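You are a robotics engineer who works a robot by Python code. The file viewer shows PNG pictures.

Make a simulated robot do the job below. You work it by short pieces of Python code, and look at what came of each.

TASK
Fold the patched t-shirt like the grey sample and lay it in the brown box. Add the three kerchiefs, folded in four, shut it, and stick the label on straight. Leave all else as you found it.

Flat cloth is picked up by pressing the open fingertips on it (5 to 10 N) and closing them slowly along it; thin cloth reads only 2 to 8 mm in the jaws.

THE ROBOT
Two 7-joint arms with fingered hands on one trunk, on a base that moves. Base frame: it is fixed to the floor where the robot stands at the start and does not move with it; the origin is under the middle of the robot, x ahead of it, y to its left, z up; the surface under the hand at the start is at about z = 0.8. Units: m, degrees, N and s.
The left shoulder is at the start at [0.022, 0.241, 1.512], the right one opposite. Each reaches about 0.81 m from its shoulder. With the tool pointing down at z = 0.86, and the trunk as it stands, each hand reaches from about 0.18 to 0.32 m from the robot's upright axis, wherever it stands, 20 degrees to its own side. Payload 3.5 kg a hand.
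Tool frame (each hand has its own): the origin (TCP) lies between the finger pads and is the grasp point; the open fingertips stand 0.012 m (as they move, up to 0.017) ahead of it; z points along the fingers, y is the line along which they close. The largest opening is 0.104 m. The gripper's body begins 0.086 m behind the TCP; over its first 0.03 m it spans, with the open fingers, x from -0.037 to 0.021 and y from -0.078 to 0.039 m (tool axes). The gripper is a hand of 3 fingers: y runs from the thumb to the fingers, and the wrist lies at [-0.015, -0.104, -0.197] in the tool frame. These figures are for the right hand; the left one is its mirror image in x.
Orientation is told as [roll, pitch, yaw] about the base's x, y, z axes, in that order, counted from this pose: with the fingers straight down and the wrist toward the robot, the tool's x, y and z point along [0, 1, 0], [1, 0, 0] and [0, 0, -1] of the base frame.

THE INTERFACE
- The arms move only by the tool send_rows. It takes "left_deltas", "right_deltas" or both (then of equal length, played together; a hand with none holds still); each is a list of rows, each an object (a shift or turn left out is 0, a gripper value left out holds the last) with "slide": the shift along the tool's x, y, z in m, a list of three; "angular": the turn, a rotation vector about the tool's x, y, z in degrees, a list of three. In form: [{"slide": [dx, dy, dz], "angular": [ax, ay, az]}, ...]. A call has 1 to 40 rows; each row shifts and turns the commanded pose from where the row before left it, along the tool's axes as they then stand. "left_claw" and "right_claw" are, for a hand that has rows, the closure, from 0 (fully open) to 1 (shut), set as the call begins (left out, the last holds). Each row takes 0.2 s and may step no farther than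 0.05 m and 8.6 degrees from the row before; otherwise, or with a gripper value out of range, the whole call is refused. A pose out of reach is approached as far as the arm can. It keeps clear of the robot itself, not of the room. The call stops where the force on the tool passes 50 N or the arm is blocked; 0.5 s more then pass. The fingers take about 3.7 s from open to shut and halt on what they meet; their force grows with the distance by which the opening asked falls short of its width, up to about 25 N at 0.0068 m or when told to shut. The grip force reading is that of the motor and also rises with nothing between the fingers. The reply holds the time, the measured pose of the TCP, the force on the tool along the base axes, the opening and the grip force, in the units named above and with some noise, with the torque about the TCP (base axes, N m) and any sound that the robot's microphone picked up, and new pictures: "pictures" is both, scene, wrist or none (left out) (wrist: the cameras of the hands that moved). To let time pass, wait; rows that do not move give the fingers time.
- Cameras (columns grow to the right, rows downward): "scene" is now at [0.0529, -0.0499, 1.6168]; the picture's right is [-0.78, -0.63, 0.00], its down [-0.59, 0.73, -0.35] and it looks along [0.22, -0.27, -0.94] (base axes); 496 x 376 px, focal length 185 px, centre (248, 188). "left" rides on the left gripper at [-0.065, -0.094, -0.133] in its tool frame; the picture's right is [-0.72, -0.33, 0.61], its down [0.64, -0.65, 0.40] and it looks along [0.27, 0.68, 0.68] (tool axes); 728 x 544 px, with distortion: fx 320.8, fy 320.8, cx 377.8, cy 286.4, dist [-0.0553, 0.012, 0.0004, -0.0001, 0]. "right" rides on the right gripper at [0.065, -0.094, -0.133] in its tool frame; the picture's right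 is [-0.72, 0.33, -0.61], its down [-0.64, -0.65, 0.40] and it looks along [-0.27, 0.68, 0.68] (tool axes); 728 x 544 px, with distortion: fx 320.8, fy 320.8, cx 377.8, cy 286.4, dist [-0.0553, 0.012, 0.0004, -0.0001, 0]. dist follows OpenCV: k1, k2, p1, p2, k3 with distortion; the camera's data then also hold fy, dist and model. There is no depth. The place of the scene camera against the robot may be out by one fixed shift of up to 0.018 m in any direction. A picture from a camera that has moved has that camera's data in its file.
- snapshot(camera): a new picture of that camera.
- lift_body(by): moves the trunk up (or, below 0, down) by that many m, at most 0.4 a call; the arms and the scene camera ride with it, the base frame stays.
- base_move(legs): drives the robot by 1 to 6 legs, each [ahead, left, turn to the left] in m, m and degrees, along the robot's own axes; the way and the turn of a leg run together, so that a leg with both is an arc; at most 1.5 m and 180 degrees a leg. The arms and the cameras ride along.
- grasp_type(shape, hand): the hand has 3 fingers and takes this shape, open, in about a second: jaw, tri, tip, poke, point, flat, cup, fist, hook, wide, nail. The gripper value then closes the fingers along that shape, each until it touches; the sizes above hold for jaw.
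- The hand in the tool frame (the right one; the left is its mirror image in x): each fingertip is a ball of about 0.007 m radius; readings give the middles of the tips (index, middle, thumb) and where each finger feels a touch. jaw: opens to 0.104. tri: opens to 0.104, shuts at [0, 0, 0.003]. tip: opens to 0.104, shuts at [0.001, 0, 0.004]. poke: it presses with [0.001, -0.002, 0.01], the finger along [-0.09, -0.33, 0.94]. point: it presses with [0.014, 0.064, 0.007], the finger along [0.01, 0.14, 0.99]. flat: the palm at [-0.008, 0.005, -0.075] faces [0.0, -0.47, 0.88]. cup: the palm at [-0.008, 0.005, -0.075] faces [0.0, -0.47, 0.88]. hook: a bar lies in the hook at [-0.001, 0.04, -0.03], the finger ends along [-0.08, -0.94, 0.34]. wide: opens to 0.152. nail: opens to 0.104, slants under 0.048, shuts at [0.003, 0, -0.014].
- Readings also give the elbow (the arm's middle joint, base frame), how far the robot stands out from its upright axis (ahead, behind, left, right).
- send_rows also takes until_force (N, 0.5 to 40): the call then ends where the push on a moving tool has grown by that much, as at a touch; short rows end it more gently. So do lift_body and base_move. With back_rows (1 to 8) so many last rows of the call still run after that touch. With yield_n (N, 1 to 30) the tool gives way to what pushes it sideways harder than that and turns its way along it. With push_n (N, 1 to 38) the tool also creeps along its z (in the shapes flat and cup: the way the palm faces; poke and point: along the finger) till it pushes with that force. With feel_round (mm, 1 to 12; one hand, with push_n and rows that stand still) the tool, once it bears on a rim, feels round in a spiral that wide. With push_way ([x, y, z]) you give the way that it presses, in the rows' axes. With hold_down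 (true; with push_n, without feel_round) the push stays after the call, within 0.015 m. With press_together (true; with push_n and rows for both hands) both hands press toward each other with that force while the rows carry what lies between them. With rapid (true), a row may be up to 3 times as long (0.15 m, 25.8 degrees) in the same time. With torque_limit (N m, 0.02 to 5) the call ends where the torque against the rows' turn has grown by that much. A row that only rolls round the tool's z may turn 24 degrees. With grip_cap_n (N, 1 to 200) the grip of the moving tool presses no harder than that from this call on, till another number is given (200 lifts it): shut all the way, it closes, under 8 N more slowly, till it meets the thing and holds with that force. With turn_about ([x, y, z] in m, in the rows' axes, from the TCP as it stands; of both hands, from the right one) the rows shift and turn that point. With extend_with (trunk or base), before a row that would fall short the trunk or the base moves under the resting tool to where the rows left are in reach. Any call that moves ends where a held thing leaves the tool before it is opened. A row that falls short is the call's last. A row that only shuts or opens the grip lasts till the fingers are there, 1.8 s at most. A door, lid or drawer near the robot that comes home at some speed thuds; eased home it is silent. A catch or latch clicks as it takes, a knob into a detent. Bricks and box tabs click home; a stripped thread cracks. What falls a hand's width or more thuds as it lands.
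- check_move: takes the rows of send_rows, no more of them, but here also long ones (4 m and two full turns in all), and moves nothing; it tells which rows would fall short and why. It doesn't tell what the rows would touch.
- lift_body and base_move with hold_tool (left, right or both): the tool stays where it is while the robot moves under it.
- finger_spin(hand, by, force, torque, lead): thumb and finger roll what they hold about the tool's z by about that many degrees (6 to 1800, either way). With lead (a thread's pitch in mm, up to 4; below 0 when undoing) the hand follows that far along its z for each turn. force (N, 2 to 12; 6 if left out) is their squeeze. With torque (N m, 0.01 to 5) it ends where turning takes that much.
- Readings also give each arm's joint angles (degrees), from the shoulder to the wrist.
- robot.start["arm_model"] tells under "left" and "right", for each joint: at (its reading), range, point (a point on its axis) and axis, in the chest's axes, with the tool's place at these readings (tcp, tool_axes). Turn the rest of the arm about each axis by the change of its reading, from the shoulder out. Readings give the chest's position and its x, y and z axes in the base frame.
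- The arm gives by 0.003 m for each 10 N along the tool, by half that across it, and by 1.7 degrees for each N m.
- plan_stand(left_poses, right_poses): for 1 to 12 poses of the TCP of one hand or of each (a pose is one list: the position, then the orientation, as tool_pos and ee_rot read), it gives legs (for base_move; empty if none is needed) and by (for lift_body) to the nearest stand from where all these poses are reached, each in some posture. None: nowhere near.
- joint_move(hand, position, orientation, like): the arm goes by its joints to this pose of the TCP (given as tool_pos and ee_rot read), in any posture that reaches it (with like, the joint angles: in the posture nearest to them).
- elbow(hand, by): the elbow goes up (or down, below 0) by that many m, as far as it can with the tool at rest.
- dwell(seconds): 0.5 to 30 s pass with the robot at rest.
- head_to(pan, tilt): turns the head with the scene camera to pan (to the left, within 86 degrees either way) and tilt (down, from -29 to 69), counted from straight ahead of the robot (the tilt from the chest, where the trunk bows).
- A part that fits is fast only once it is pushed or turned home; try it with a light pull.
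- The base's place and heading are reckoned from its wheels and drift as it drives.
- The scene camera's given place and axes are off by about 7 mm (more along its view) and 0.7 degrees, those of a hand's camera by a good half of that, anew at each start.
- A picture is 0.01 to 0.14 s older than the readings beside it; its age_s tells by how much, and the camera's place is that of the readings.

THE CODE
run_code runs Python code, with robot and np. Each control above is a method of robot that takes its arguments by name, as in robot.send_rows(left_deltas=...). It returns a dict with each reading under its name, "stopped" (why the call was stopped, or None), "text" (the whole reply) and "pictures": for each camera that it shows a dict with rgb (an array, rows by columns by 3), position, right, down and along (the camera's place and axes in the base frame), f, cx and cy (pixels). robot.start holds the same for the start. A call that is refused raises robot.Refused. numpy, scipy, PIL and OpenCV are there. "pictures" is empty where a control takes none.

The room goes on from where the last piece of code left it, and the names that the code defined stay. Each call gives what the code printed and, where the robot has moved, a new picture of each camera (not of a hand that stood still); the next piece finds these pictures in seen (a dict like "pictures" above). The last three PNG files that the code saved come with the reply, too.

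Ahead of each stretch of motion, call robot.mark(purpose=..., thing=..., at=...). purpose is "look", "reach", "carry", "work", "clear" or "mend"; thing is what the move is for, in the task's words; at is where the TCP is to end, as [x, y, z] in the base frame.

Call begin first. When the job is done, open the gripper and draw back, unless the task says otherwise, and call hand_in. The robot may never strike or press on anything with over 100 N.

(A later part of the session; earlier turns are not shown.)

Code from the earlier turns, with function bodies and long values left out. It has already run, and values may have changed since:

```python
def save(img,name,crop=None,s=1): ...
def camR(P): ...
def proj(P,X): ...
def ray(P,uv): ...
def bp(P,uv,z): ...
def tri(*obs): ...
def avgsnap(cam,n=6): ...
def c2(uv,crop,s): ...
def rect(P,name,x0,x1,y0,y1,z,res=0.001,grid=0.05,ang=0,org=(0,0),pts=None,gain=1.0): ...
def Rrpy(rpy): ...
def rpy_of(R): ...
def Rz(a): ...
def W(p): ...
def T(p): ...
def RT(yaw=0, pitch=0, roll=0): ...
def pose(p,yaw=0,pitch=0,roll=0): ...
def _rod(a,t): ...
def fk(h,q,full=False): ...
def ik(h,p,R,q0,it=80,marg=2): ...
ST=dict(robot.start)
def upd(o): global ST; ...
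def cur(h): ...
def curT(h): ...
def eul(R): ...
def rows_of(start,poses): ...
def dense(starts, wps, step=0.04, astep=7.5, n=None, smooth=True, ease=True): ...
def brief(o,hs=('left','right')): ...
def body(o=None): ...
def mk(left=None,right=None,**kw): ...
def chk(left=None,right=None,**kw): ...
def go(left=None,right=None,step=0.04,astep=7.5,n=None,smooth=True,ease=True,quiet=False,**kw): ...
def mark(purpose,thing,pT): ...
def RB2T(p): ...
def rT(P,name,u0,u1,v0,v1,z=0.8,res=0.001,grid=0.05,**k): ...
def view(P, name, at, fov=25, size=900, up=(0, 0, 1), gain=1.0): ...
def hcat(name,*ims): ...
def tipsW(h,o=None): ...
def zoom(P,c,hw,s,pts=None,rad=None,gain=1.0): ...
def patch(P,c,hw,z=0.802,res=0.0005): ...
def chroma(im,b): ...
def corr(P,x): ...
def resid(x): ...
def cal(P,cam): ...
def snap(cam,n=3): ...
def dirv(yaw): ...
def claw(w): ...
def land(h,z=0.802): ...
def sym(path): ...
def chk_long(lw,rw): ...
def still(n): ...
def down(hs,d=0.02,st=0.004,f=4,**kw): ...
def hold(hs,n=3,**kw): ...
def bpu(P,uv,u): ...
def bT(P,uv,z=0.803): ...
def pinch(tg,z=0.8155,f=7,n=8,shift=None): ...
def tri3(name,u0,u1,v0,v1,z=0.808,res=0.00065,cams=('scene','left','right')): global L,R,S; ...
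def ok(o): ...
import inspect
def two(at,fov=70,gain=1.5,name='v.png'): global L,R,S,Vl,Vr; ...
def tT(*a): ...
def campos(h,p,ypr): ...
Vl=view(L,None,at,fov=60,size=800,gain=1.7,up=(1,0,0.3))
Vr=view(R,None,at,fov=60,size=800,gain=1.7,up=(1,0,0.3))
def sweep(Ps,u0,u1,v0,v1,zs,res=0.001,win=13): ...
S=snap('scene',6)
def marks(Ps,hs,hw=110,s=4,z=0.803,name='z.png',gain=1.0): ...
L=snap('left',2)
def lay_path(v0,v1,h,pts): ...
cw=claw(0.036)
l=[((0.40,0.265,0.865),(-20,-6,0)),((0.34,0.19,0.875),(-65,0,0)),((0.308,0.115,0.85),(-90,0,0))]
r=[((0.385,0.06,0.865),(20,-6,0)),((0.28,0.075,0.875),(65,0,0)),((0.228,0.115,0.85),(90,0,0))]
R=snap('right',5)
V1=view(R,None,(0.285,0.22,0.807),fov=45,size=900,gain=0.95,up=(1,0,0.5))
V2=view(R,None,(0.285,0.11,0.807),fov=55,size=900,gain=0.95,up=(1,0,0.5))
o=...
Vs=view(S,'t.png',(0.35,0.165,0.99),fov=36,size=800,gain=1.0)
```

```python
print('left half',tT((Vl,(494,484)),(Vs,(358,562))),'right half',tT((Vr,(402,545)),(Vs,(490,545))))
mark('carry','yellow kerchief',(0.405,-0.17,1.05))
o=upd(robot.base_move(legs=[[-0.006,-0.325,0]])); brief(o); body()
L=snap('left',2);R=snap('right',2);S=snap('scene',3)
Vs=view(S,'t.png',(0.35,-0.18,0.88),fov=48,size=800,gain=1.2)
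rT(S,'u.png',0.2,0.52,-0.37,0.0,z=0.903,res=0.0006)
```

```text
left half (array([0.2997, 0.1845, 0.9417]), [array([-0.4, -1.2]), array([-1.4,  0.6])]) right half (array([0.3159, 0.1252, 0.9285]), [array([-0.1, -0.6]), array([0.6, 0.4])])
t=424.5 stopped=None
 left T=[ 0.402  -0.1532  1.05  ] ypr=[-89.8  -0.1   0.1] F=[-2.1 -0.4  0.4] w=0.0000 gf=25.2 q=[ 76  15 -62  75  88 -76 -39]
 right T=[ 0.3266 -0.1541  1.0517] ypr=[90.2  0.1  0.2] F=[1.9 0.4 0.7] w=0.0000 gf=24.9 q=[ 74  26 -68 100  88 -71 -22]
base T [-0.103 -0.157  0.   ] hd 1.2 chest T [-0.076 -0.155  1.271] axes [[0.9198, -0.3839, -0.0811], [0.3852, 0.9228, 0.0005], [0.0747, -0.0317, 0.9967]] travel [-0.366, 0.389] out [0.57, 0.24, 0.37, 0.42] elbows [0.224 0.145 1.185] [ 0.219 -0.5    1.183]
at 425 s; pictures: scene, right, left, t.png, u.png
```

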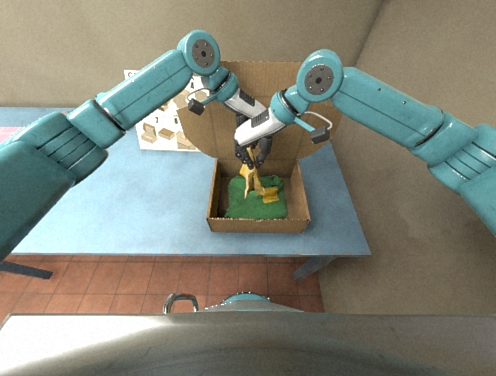

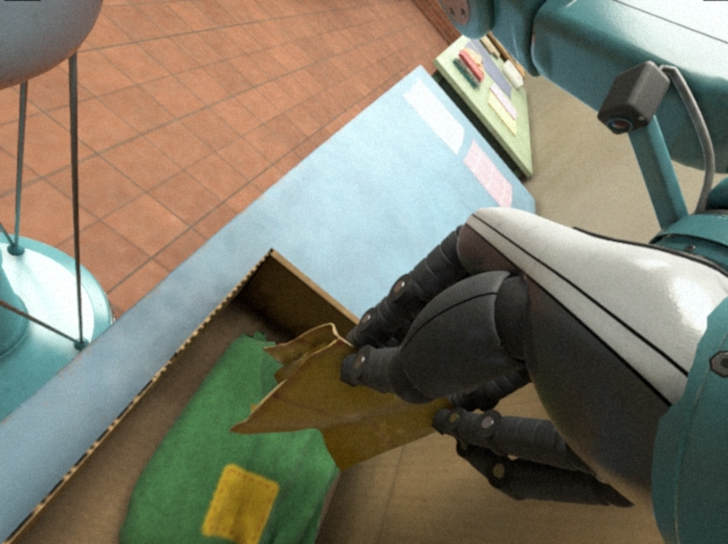

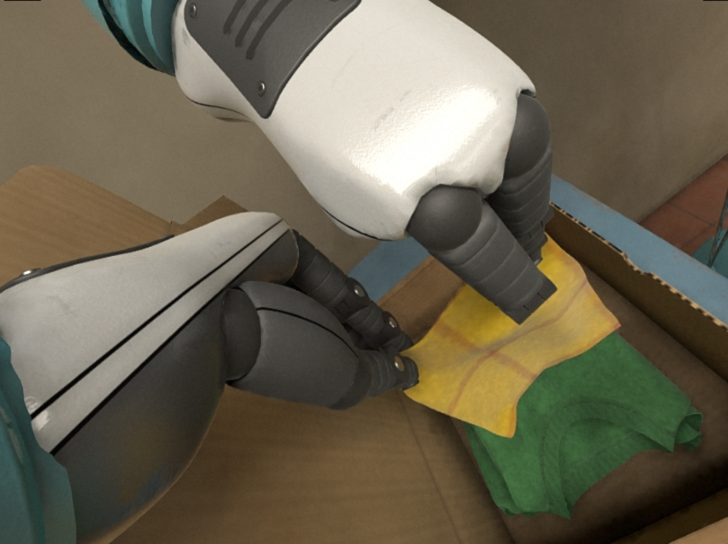

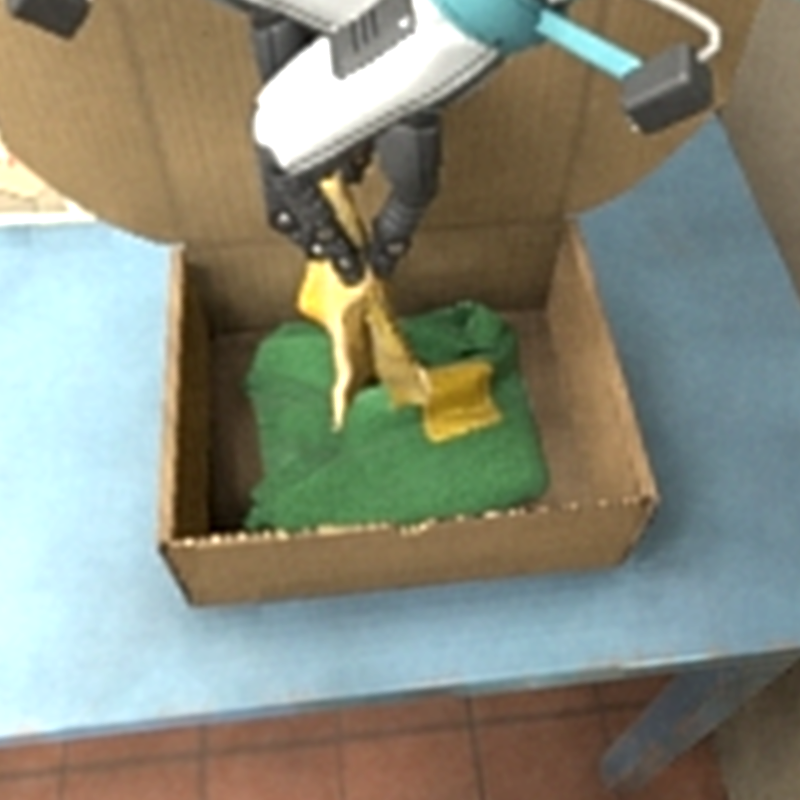

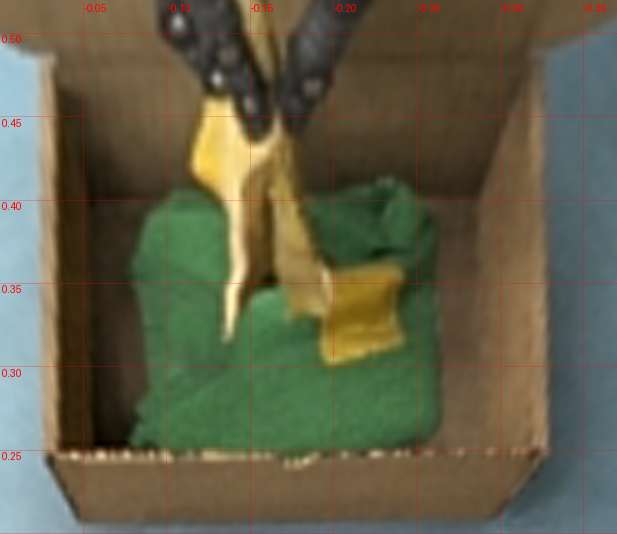

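```python
def side_path(uf,un,pts):
    l=[((uf,v,z),(-90,-t,0)) for v,z,t in pts]; r=[((un,v,z),(90,t,0)) for v,z,t in pts]; return l,r
mark('carry','yellow kerchief',(0.41,-0.228,0.857))
l,r=side_path(0.409,0.335,[(-0.10,1.005,0),(-0.088,0.963,0),(-0.125,0.94,2),(-0.18,0.895,7),(-0.215,0.867,10),(-0.227,0.858,10)])
o=chk(l,r,step=0.016)
if ok(o): o=go(l,r,step=0.016,left_claw=1,right_claw=1)
tri3('t.png',0.25,0.49,-0.33,-0.03,z=0.843,res=0.0005)
```

```text
19 rows: every row is in reach
left fingertips at the last pose, as now bent (base frame): [[0.277, -0.372, 0.853], [0.294, -0.376, 0.854], [0.286, -0.364, 0.855]]
right fingertips at the last pose, as now bent (base frame): [[0.211, -0.338, 0.854], [0.225, -0.342, 0.854], [0.211, -0.353, 0.852]]
t=429.5 stopped=None
 left T=[ 0.4094 -0.2272  0.8581] ypr=[-90.   -9.9  -0.1] F=[-1.3  0.3  0.8] w=0.0000 gf=24.9 q=[ 69 -14 -78  25  87 -60 -60]
 right T=[ 0.3353 -0.2271  0.8581] ypr=[90.1  9.8  0. ] F=[0.7 0.6 1.3] w=0.0000 gf=25.4 q=[ 50  35 -67  85  95 -52 -61]
 left joints allow a turn about the tool's z of: [0.0, -90.0] | right joints allow a turn about the tool's z of: [160.0, -70.0]
at 429 s; pictures: scene, right, left, t.png
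```

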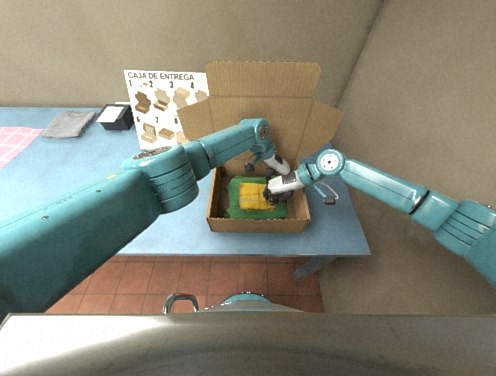

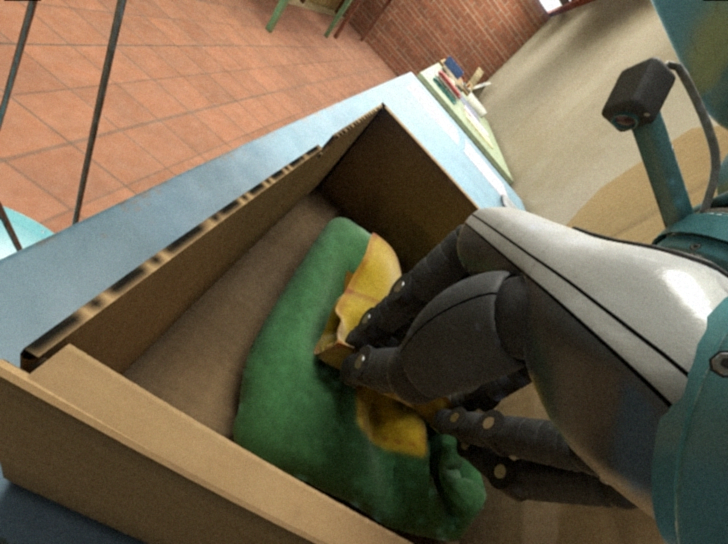

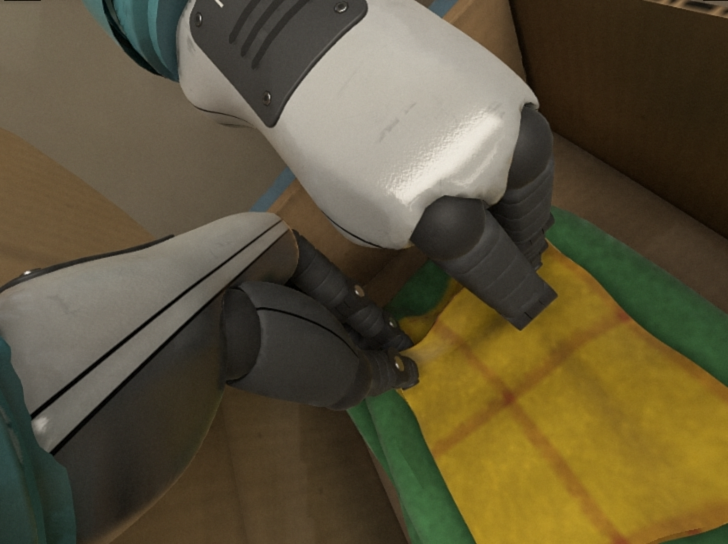

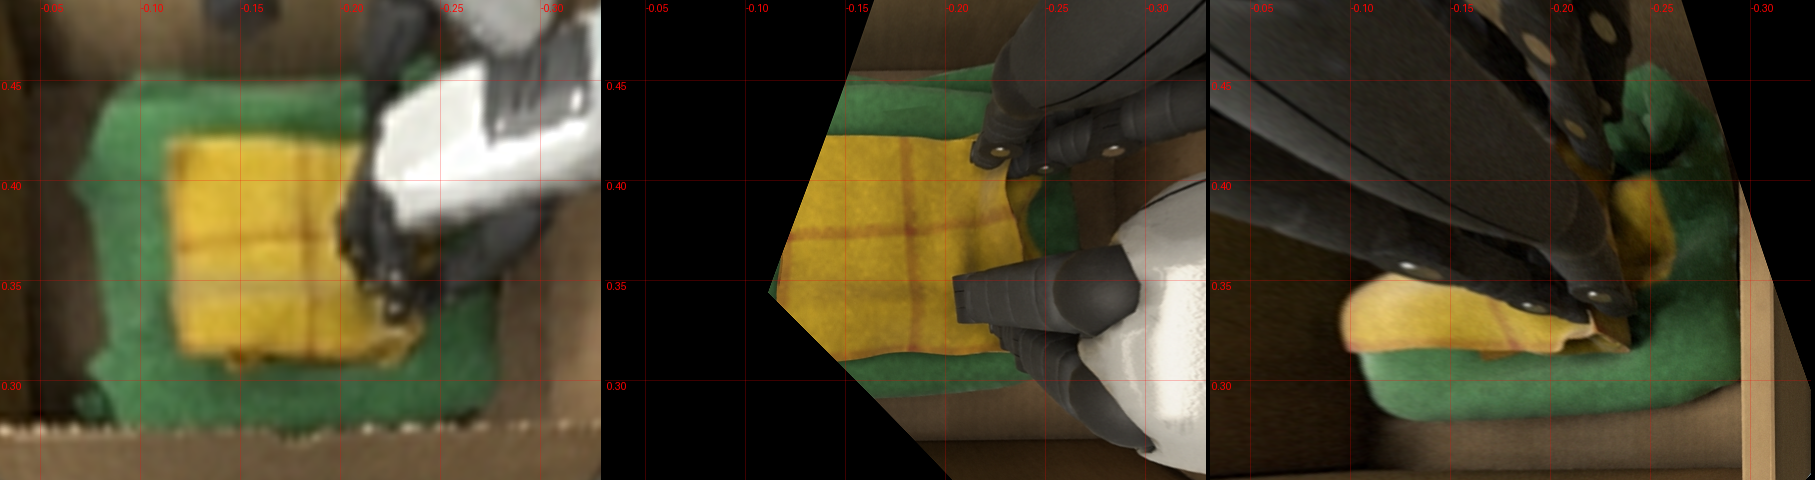

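```python
L=snap('left',5);R=snap('right',5);S=snap('scene',8)
Vr=view(R,None,(0.32,-0.18,0.85),fov=36,size=800,gain=1.7,up=(1,0,0.6));Vl=view(L,None,(0.35,-0.16,0.85),fov=60,size=800,gain=1.7,up=(1,0,0.3)); hcat('v.png',Vl,Vr)
Vs=view(S,'t.png',(0.35,-0.18,0.85),fov=18,size=800,gain=1.3)
print(T(L['position']),T(R['position']))
```

```text
[ 0.346  -0.1645  1.0029] [ 0.2703 -0.3433  0.973 ]
at 429 s; pictures: v.png, t.png
```

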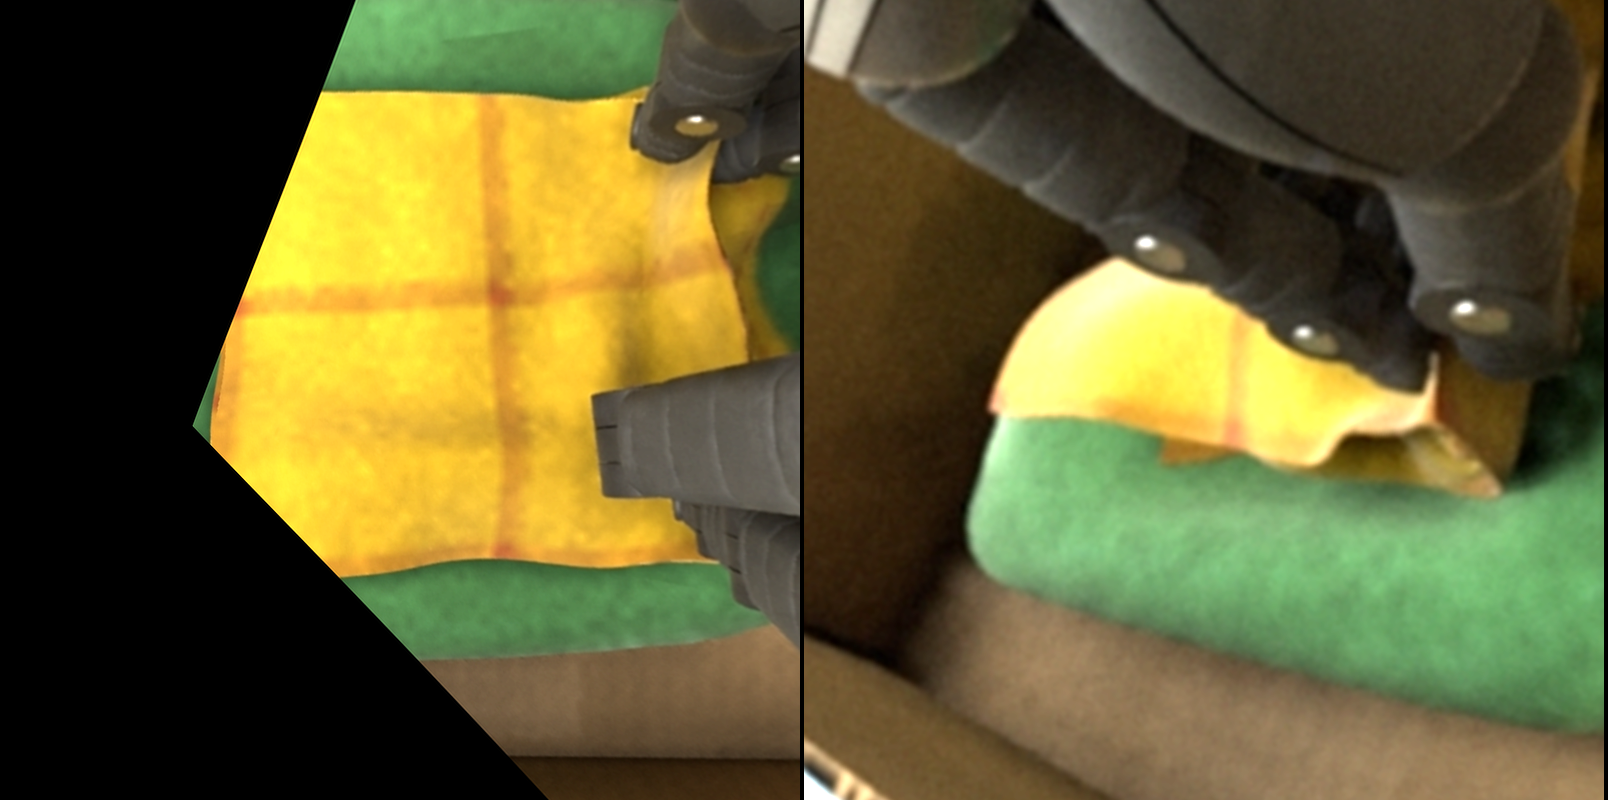

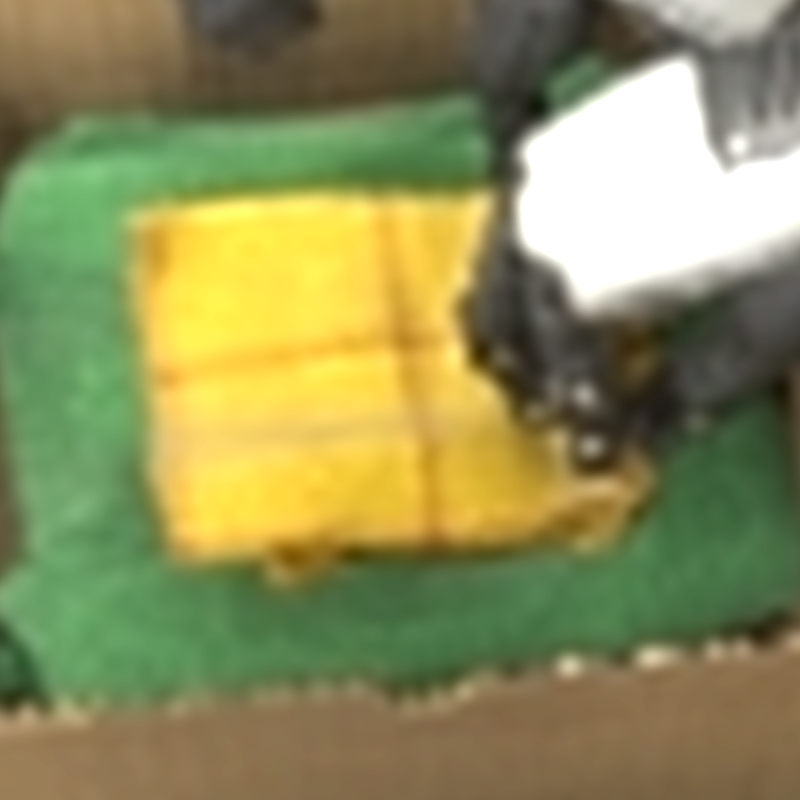

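```python
mark('carry','yellow kerchief',(0.408,-0.25,0.857))
l,r=side_path(0.408,0.334,[(-0.25,0.857,3)])
o=chk(l,r,step=0.008)
if ok(o): o=go(l,r,step=0.008,left_claw=1,right_claw=1)
L=snap('left',3);R=snap('right',3);S=snap('scene',5)
Vr=view(R,None,(0.32,-0.2,0.85),fov=36,size=800,gain=1.7,up=(1,0,0.6));Vl=view(L,None,(0.35,-0.18,0.85),fov=60,size=800,gain=1.7,up=(1,0,0.3)); hcat('v.png',Vl,Vr)
Vs=view(S,'t.png',(0.35,-0.18,0.85),fov=18,size=800,gain=1.3)
```

```text
3 rows: every row is in reach
left fingertips at the last pose, as now bent (base frame): [[0.266, -0.393, 0.851], [0.283, -0.396, 0.853], [0.275, -0.384, 0.853]]
right fingertips at the last pose, as now bent (base frame): [[0.2, -0.359, 0.853], [0.215, -0.363, 0.852], [0.201, -0.373, 0.852]]
t=430.7 stopped=None
 left T=[ 0.4074 -0.2498  0.8566] ypr=[-90.   -3.1   0. ] F=[-0.3  0.3  0.1] w=0.0000 gf=25.1 q=[ 68 -15 -73  22  90 -57 -66]
 right T=[ 0.3341 -0.25    0.8571] ypr=[90.1  3.2 -0.2] F=[0.5 0.6 0.7] w=0.0000 gf=25.1 q=[ 52  37 -69  88  90 -54 -55]
 left joints allow a turn about the tool's z of: [0.0, -90.0] | right joints allow a turn about the tool's z of: [150.0, -80.0]
at 431 s; pictures: scene, right, left, v.png, t.png
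```

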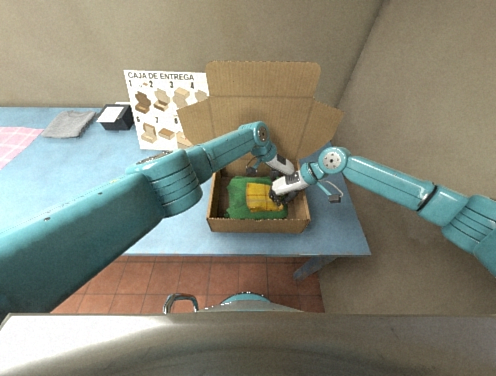

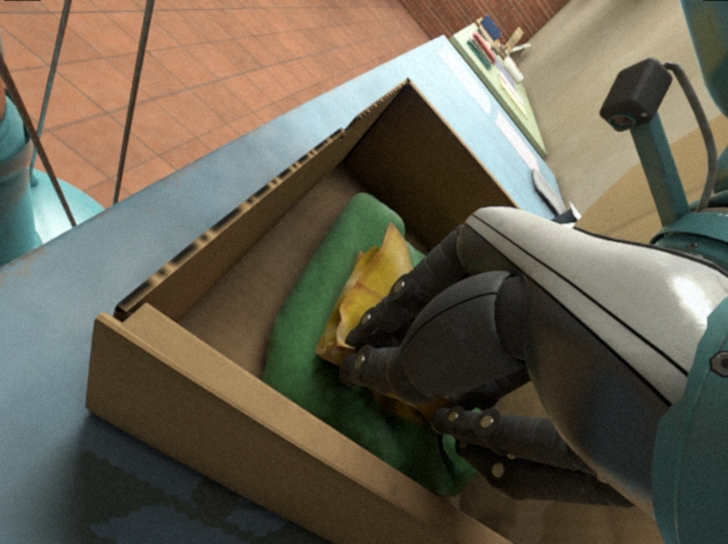

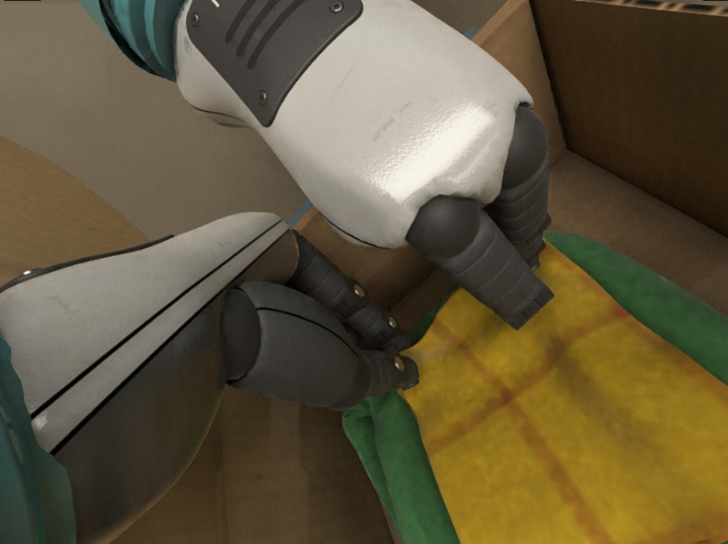

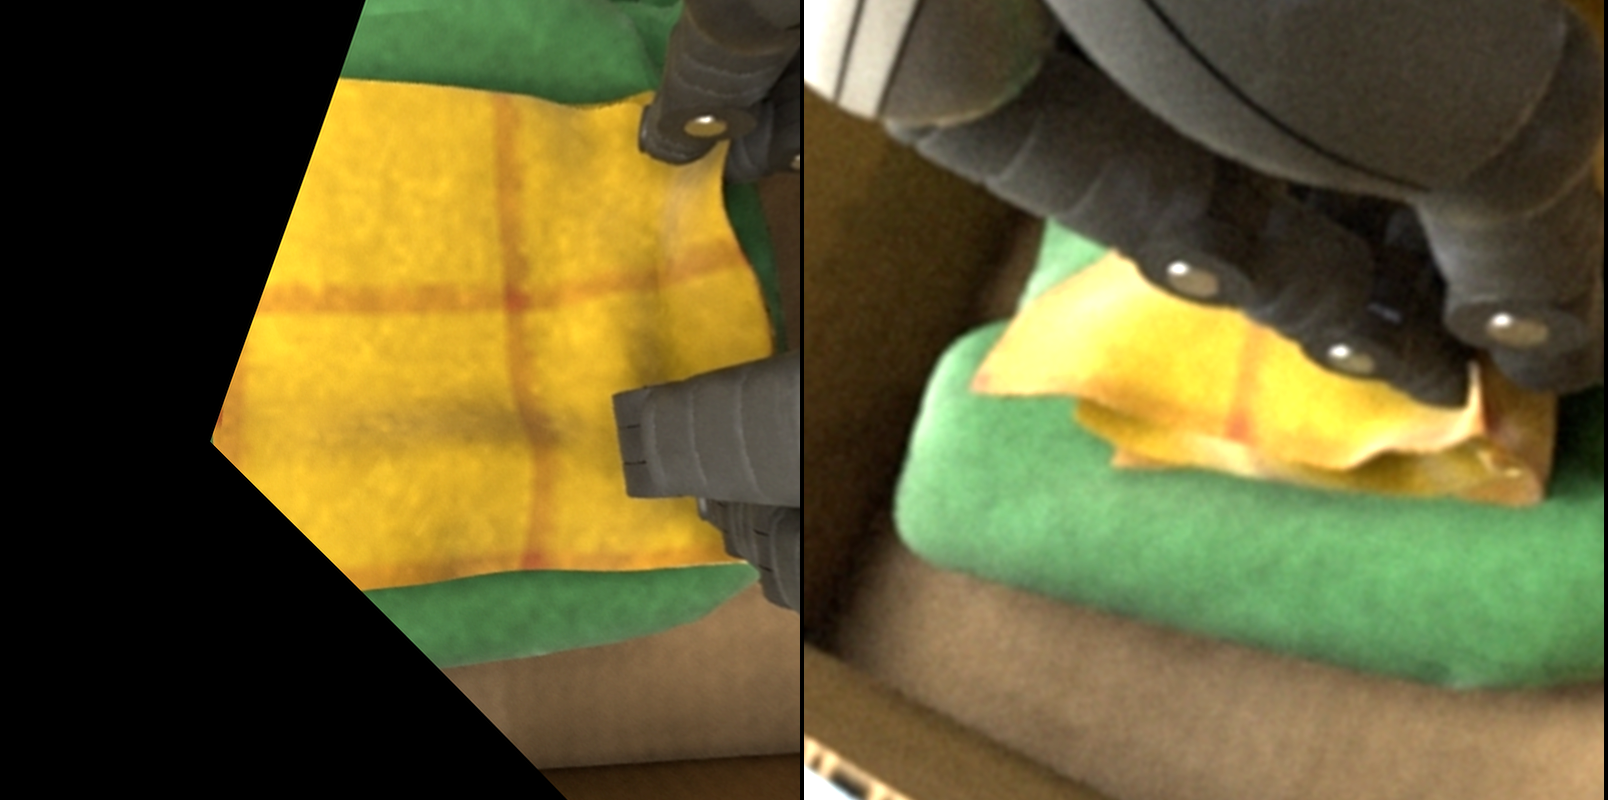

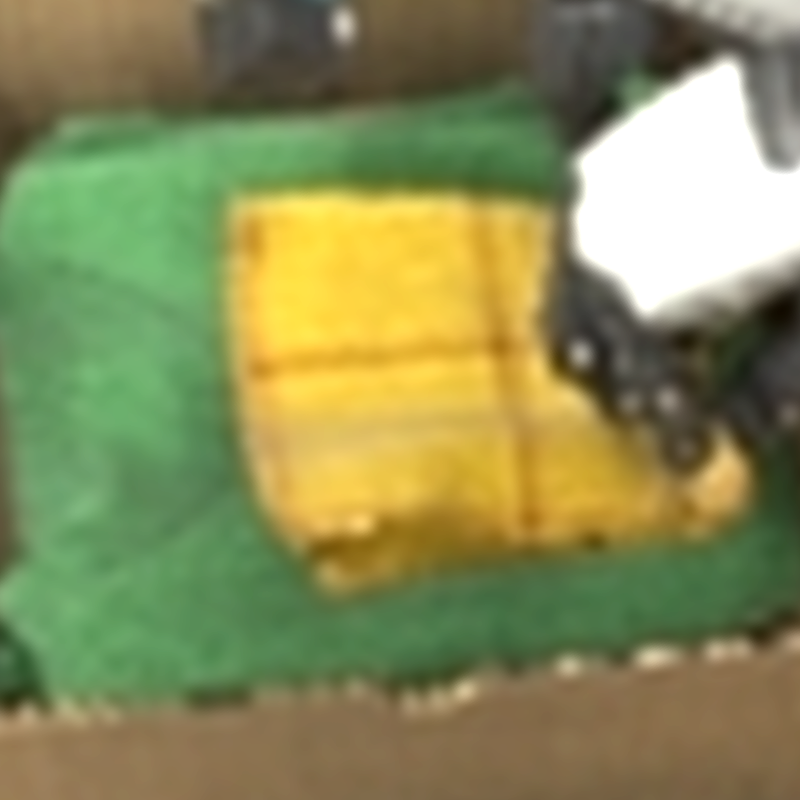

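```python
mark('clear','yellow kerchief',(0.36,-0.06,0.97))
c3=claw(0.03)
l,r=side_path(0.408,0.334,[(-0.254,0.859,1)])
o=go(l,r,n=6,left_claw=c3,right_claw=c3)
l=[((0.405,-0.254,0.895),(-90,0,0)),((0.39,-0.22,0.945),(-80,0,0)),((0.36,-0.12,0.965),(-45,0,0)),((0.335,-0.05,0.965),(-8,0,0))]
r=[((0.331,-0.254,0.895),(90,0,0)),((0.32,-0.255,0.945),(80,0,0)),((0.325,-0.262,0.965),(45,0,0)),((0.335,-0.265,0.965),(8,0,0))]
o=chk(l,r,step=0.03)
if ok(o): o=go(l,r,step=0.03,left_claw=cw,right_claw=cw)
tri3('t.png',0.25,0.49,-0.33,-0.03,z=0.848,res=0.0005)
```

```text
t=432.2 stopped=None
 left T=[ 0.4081 -0.254   0.8594] ypr=[-90.   -1.1   0.1] F=[-0.7  0.6  0.1] w=0.0322 gf=0.1 q=[ 67 -14 -72  24  90 -56 -67]
 right T=[ 0.334  -0.2536  0.8589] ypr=[90.   1.1  0.1] F=[0.3 0.  0.2] w=0.0311 gf=0.1 q=[ 53  37 -70  88  88 -56 -53]
 left joints allow a turn about the tool's z of: [0.0, -20.0] | right joints allow a turn about the tool's z of: [150.0, -70.0]
14 rows: every row is in reach
left fingertips at the last pose, as now bent (base frame): [[0.303, -0.196, 0.96], [0.312, -0.182, 0.96], [0.267, -0.168, 0.961]]
right fingertips at the last pose, as now bent (base frame): [[0.223, -0.377, 0.961], [0.218, -0.394, 0.961], [0.178, -0.371, 0.962]]
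t=433.8 stopped=stopped in row 6 (right hand): the arm was blocked (forearm on something outside); the commanded pose is now the measured one
 left T=[ 0.3914 -0.2193  0.9438] ypr=[-79.4  -0.    0.3] F=[-0.6  0.6  0.2] w=0.0370 gf=0.0 q=[ 77   9 -87  71  88 -50 -25]
 right T=[ 0.3198 -0.254   0.9433] ypr=[79.8 -0.1 -0.3] F=[ 0.6 -0.3  0.7] w=0.0361 gf=0.1 q=[ 60  45 -70 107  80 -58 -25]
 left joints allow a turn about the tool's z of: [40.0, -80.0] | right joints allow a turn about the tool's z of: [140.0, -110.0] | the right forearm leant on something, up to 14 N | stops so far: 1 | stopped in row 6 (right hand): the arm was blocked (forearm on something outside); the commanded pose is now the measured one
at 434 s; pictures: scene, right, left, t.png
```

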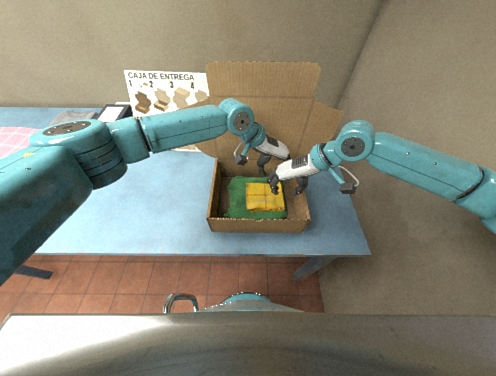

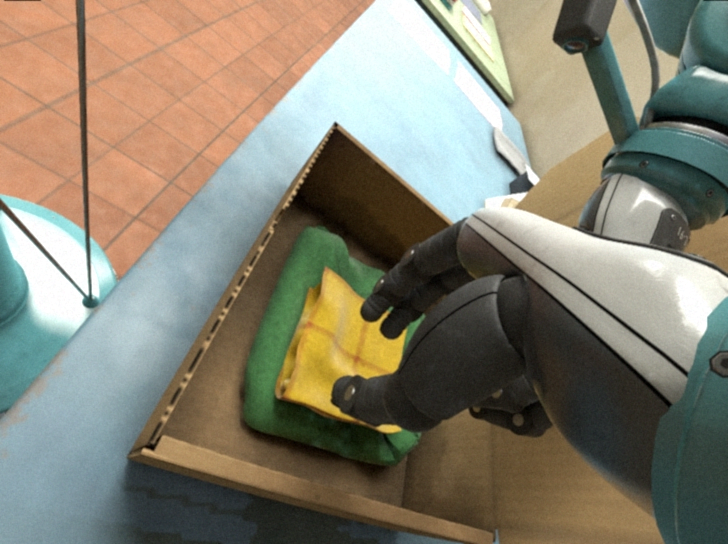

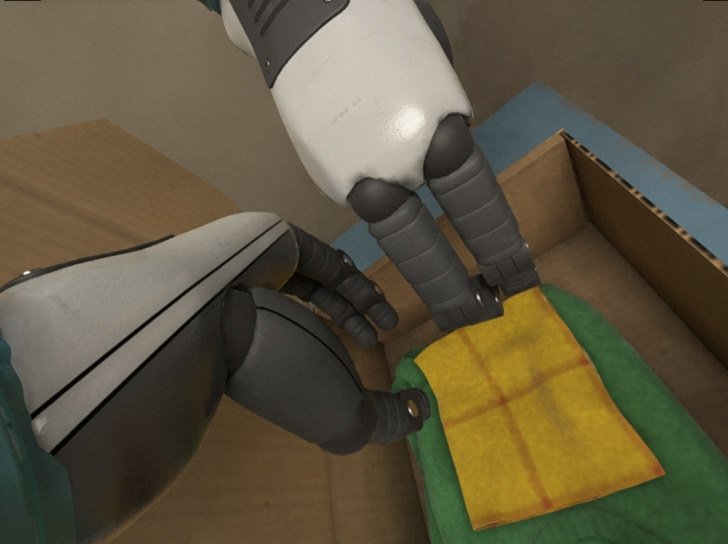

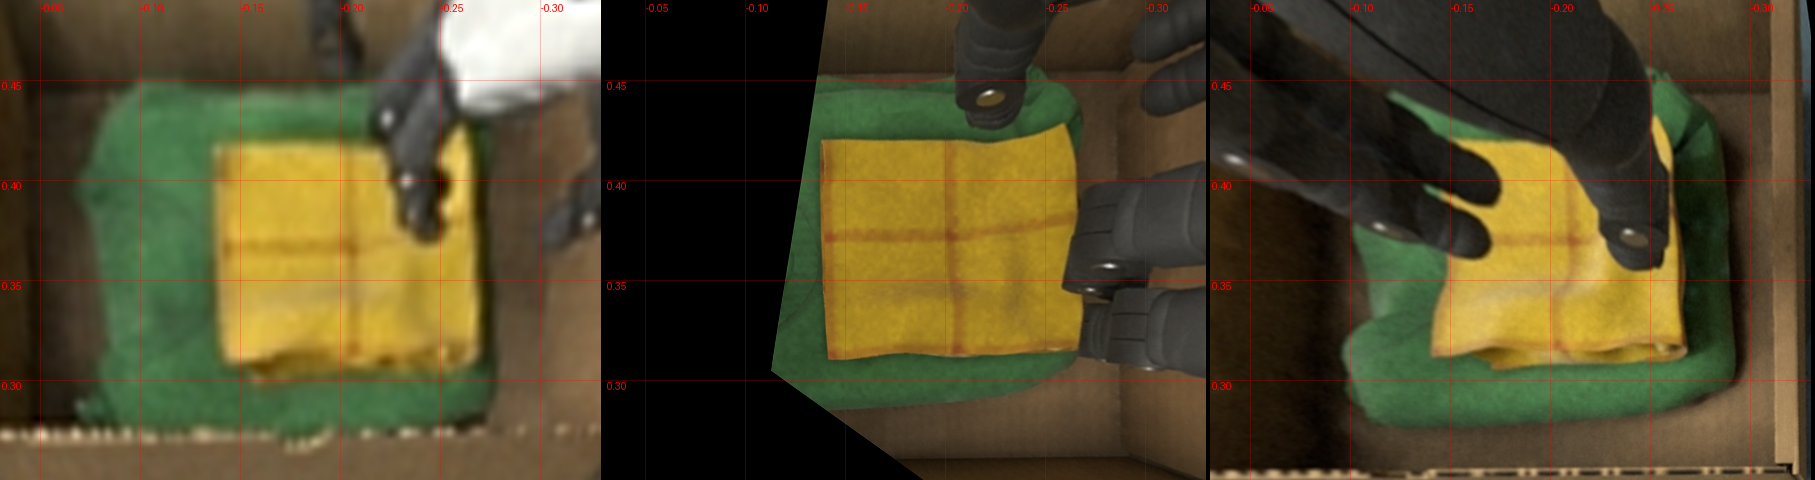

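```python
body(); print(ST['text'])
S=snap('scene',4); save(S,'s.png',None,2.5)
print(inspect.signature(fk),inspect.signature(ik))
```

```text
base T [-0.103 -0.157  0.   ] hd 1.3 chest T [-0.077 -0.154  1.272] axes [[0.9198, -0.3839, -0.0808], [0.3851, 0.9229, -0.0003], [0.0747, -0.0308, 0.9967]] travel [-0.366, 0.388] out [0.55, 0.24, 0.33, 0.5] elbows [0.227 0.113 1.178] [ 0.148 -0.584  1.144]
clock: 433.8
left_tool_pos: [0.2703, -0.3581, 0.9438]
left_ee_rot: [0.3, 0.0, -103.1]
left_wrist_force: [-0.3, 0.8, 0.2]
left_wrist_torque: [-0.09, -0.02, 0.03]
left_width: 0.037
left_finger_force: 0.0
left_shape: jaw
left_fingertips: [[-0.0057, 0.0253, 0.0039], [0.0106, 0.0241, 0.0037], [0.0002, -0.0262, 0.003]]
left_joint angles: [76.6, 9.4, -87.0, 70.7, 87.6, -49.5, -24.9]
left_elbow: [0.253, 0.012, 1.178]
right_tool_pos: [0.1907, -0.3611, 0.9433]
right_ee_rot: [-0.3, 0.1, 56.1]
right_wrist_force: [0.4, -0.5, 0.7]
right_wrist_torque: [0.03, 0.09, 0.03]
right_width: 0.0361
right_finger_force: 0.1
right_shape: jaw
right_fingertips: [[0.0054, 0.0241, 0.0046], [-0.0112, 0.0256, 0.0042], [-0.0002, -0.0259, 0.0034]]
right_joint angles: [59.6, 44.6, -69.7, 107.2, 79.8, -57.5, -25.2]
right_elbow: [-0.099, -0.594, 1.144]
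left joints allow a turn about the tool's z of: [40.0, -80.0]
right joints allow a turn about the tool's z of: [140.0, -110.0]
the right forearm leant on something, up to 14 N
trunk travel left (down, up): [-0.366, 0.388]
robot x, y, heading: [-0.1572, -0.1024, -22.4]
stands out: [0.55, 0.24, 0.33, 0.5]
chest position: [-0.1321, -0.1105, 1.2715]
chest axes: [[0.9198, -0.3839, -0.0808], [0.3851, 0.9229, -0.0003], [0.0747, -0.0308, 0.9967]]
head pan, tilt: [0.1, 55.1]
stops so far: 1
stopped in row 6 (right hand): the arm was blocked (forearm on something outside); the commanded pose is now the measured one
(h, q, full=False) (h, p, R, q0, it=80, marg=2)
at 434 s; pictures: s.png
```

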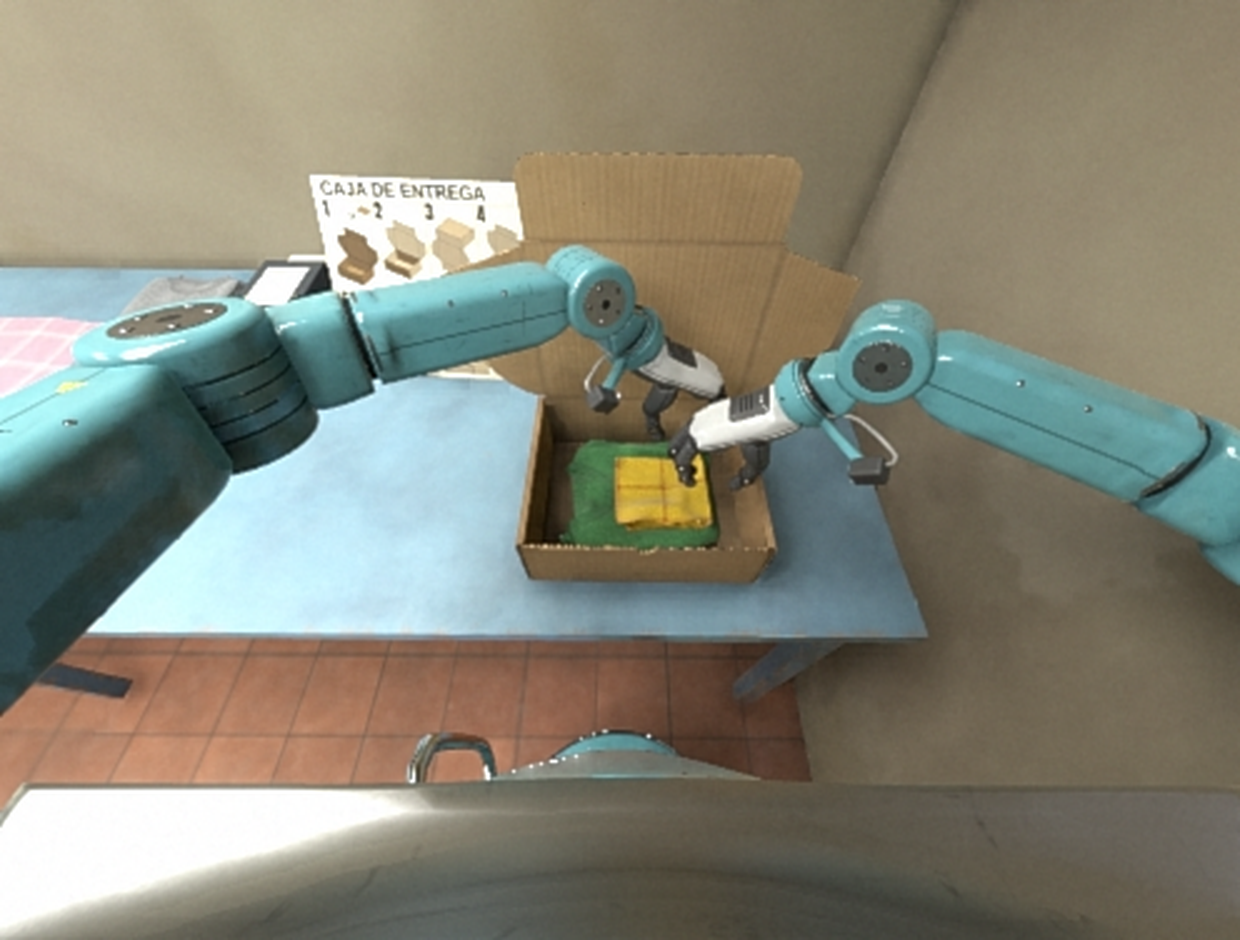

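```python
print('wall foot',np.round(bT(S,(800/2.5,720/2.5),0.0),3),np.round(bT(S,(808/2.5,775/2.5),0.0),3))
def drive(u,v):
    x,y,hd=ST['robot x, y, heading']; d=W([u,v,0])[:2]-np.array([x,y]); c,s=np.cos(np.radians(hd)),np.sin(np.radians(hd))
    o=upd(robot.base_move(legs=[[float(c*d[0]+s*d[1]),float(-s*d[0]+c*d[1]),0]])); brief(o); body(); return o
mark('reach','white kerchief',(0.39,0.92,0.944))
o=drive(-0.105,0.985)
S=snap('scene',6)
rT(S,'t.png',0.15,0.85,0.75,1.25,z=0.802,res=0.0008,gain=0.7)
```

```text
wall foot [[ 0.183 -0.637  0.   ]] [[ 0.06  -0.633  0.   ]]
t=439.7 stopped=None
 left T=[0.3903 0.9166 0.9438] ypr=[-78.6  -0.    0.3] F=[-0.6 -0.1  0.5] w=0.0370 gf=0.0 q=[ 76   9 -87  71  88 -50 -25]
 right T=[0.3194 0.8813 0.9431] ypr=[80.7 -0.1 -0.3] F=[ 0.4 -0.2  0.6] w=0.0361 gf=0.1 q=[ 60  45 -70 107  80 -58 -25]
 stops so far: 1
base T [-0.106  0.977  0.   ] hd 2.1 chest T [-0.078  0.975  1.272] axes [[0.9253, -0.3705, -0.0808], [0.3717, 0.9283, 0.0002], [0.0749, -0.0302, 0.9967]] travel [-0.366, 0.388] out [0.55, 0.24, 0.33, 0.5] elbows [0.22  1.247 1.178] [0.153 0.55  1.144]
at 440 s; pictures: scene, right, left, t.png
```

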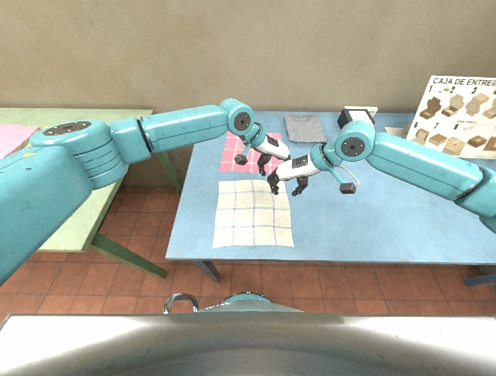

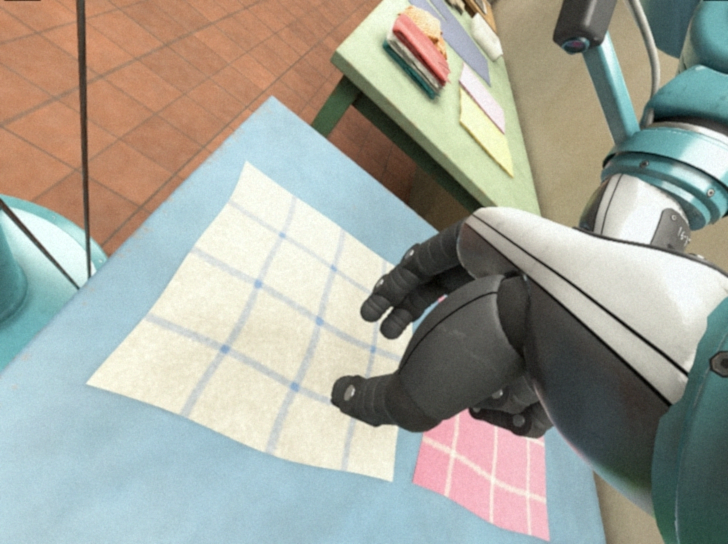

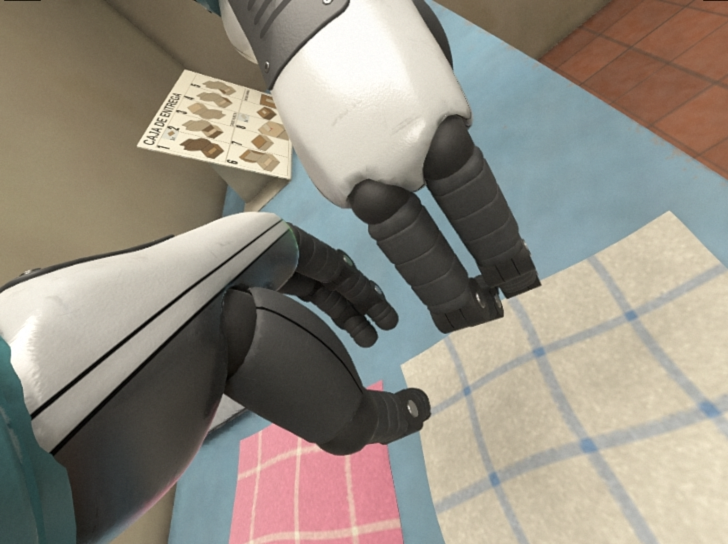

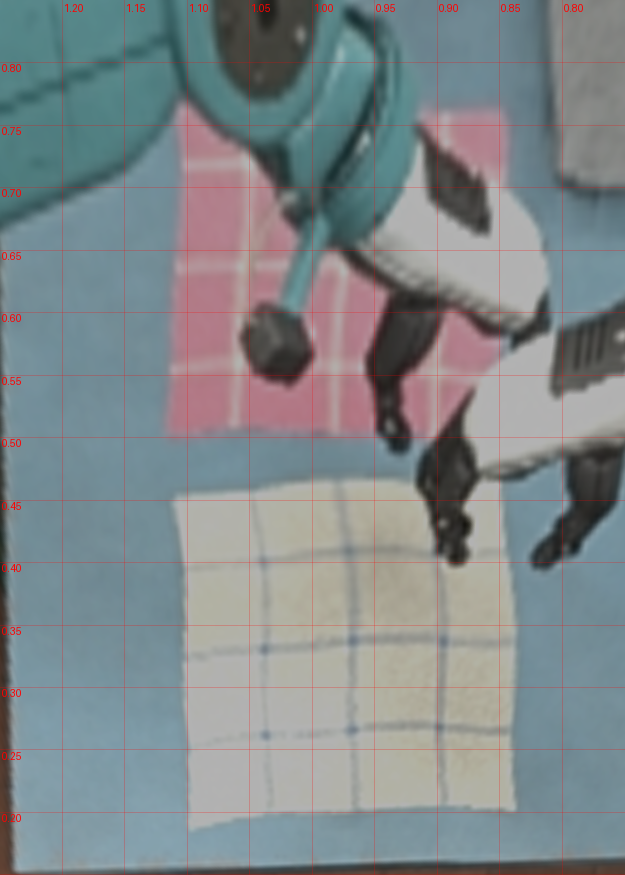

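```python
tri3('t.png',0.16,0.52,0.80,1.15,z=0.803,res=0.00058)
for nm,P,p in [('NR',R,(86,384)),('NL',R,(246,161)),('FR',R,(393,481)),('NR',L,(670,210)),('FR',L,(401,367))]: print(nm,np.round(bT(P,p,0.803),4))
print(tT((R,(86,384)),(L,(670,210))),tT((R,(393,481)),(L,(401,367))),tT((R,(225,349)),(L,(631,316))),tT((R,(295,386)),(L,(539,352))),tT((R,(320,322)),(L,(588,445))))
```

```text
NR [[0.2065 0.8382 0.803 ]]
NL [[0.1907 1.0966 0.803 ]]
FR [[0.4687 0.8517 0.803 ]]
NR [[0.2059 0.84   0.803 ]]
FR [[0.4674 0.8548 0.803 ]]
(array([0.2057, 0.8387, 0.8009]), [array([-0.7, -0.7]), array([-1.1,  0.3])]) (array([0.4705, 0.8525, 0.7995]), [array([-0.8, -0.5]), array([-0.9, -0.1])]) (array([0.2718, 0.8994, 0.8002]), [array([-0.2, -0.2]), array([-0.5,  0. ])]) (array([0.3404, 0.8964, 0.8013]), [array([-0.2, -0.1]), array([-0.3, -0. ])]) (array([0.3407, 0.9674, 0.8012]), [array([-0.6, -0.6]), array([-1.7, -0.1])])
at 440 s; pictures: t.png
```

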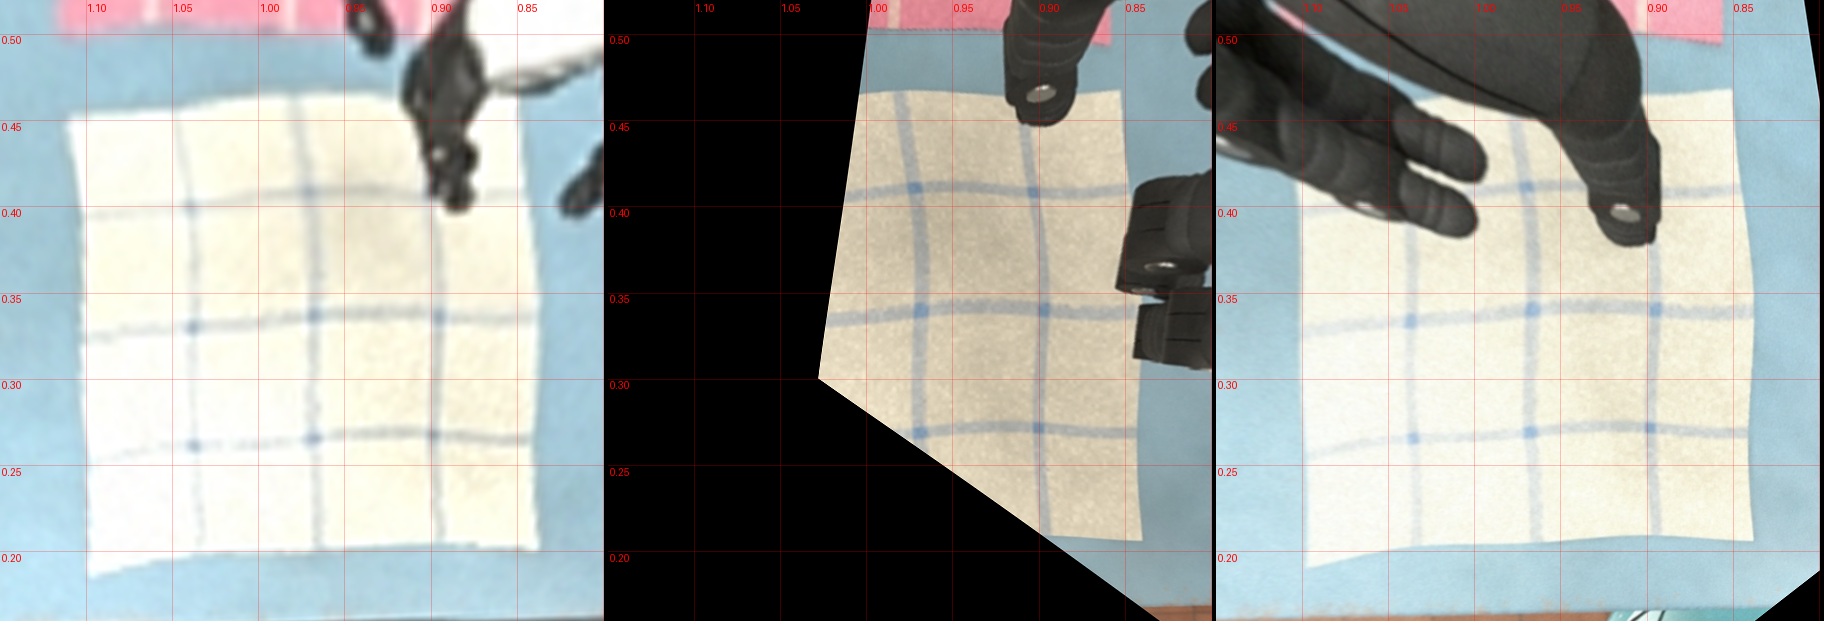

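```python
mark('reach','white kerchief',(0.322,1.083,0.813))
l=[((0.365,1.01,0.915),(-45,0,0)),((0.322,1.083,0.835),(3,0,0))]
r=[((0.322,0.862,0.91),(45,0,0)),((0.3355,0.856,0.835),(3,0,0))]
o=chk(l,r,step=0.03)
if ok(o): o=go(l,r,step=0.03,left_claw=cw,right_claw=cw)
L=snap('left',2);R=snap('right',2); marks([L,R],['left','right'])
```

```text
12 rows: every row is in reach
left fingertips at the last pose, as now bent (base frame): [[0.752, 0.848, 0.831], [0.758, 0.864, 0.831], [0.706, 0.872, 0.832]]
right fingertips at the last pose, as now bent (base frame): [[0.677, 0.646, 0.831], [0.671, 0.63, 0.831], [0.627, 0.659, 0.832]]
t=442.6 stopped=None
 left T=[0.3221 1.0837 0.835 ] ypr=[ 3.2 -0.1  0. ] F=[-0.3 -0.1  0.5] w=0.0370 gf=0.1 q=[ 51  31 -86 108  12 -78  85]
 right T=[0.3353 0.8562 0.8351] ypr=[2.9 0.2 0.2] F=[0.7 0.2 0.8] w=0.0361 gf=0.1 q=[ 33  34 -63 110   7 -74  65]
 left joints allow a turn about the tool's z of: [60.0, -110.0] | right joints allow a turn about the tool's z of: [80.0, -220.0] | stops so far: 1
at 443 s; pictures: scene, right, left, z.png
```

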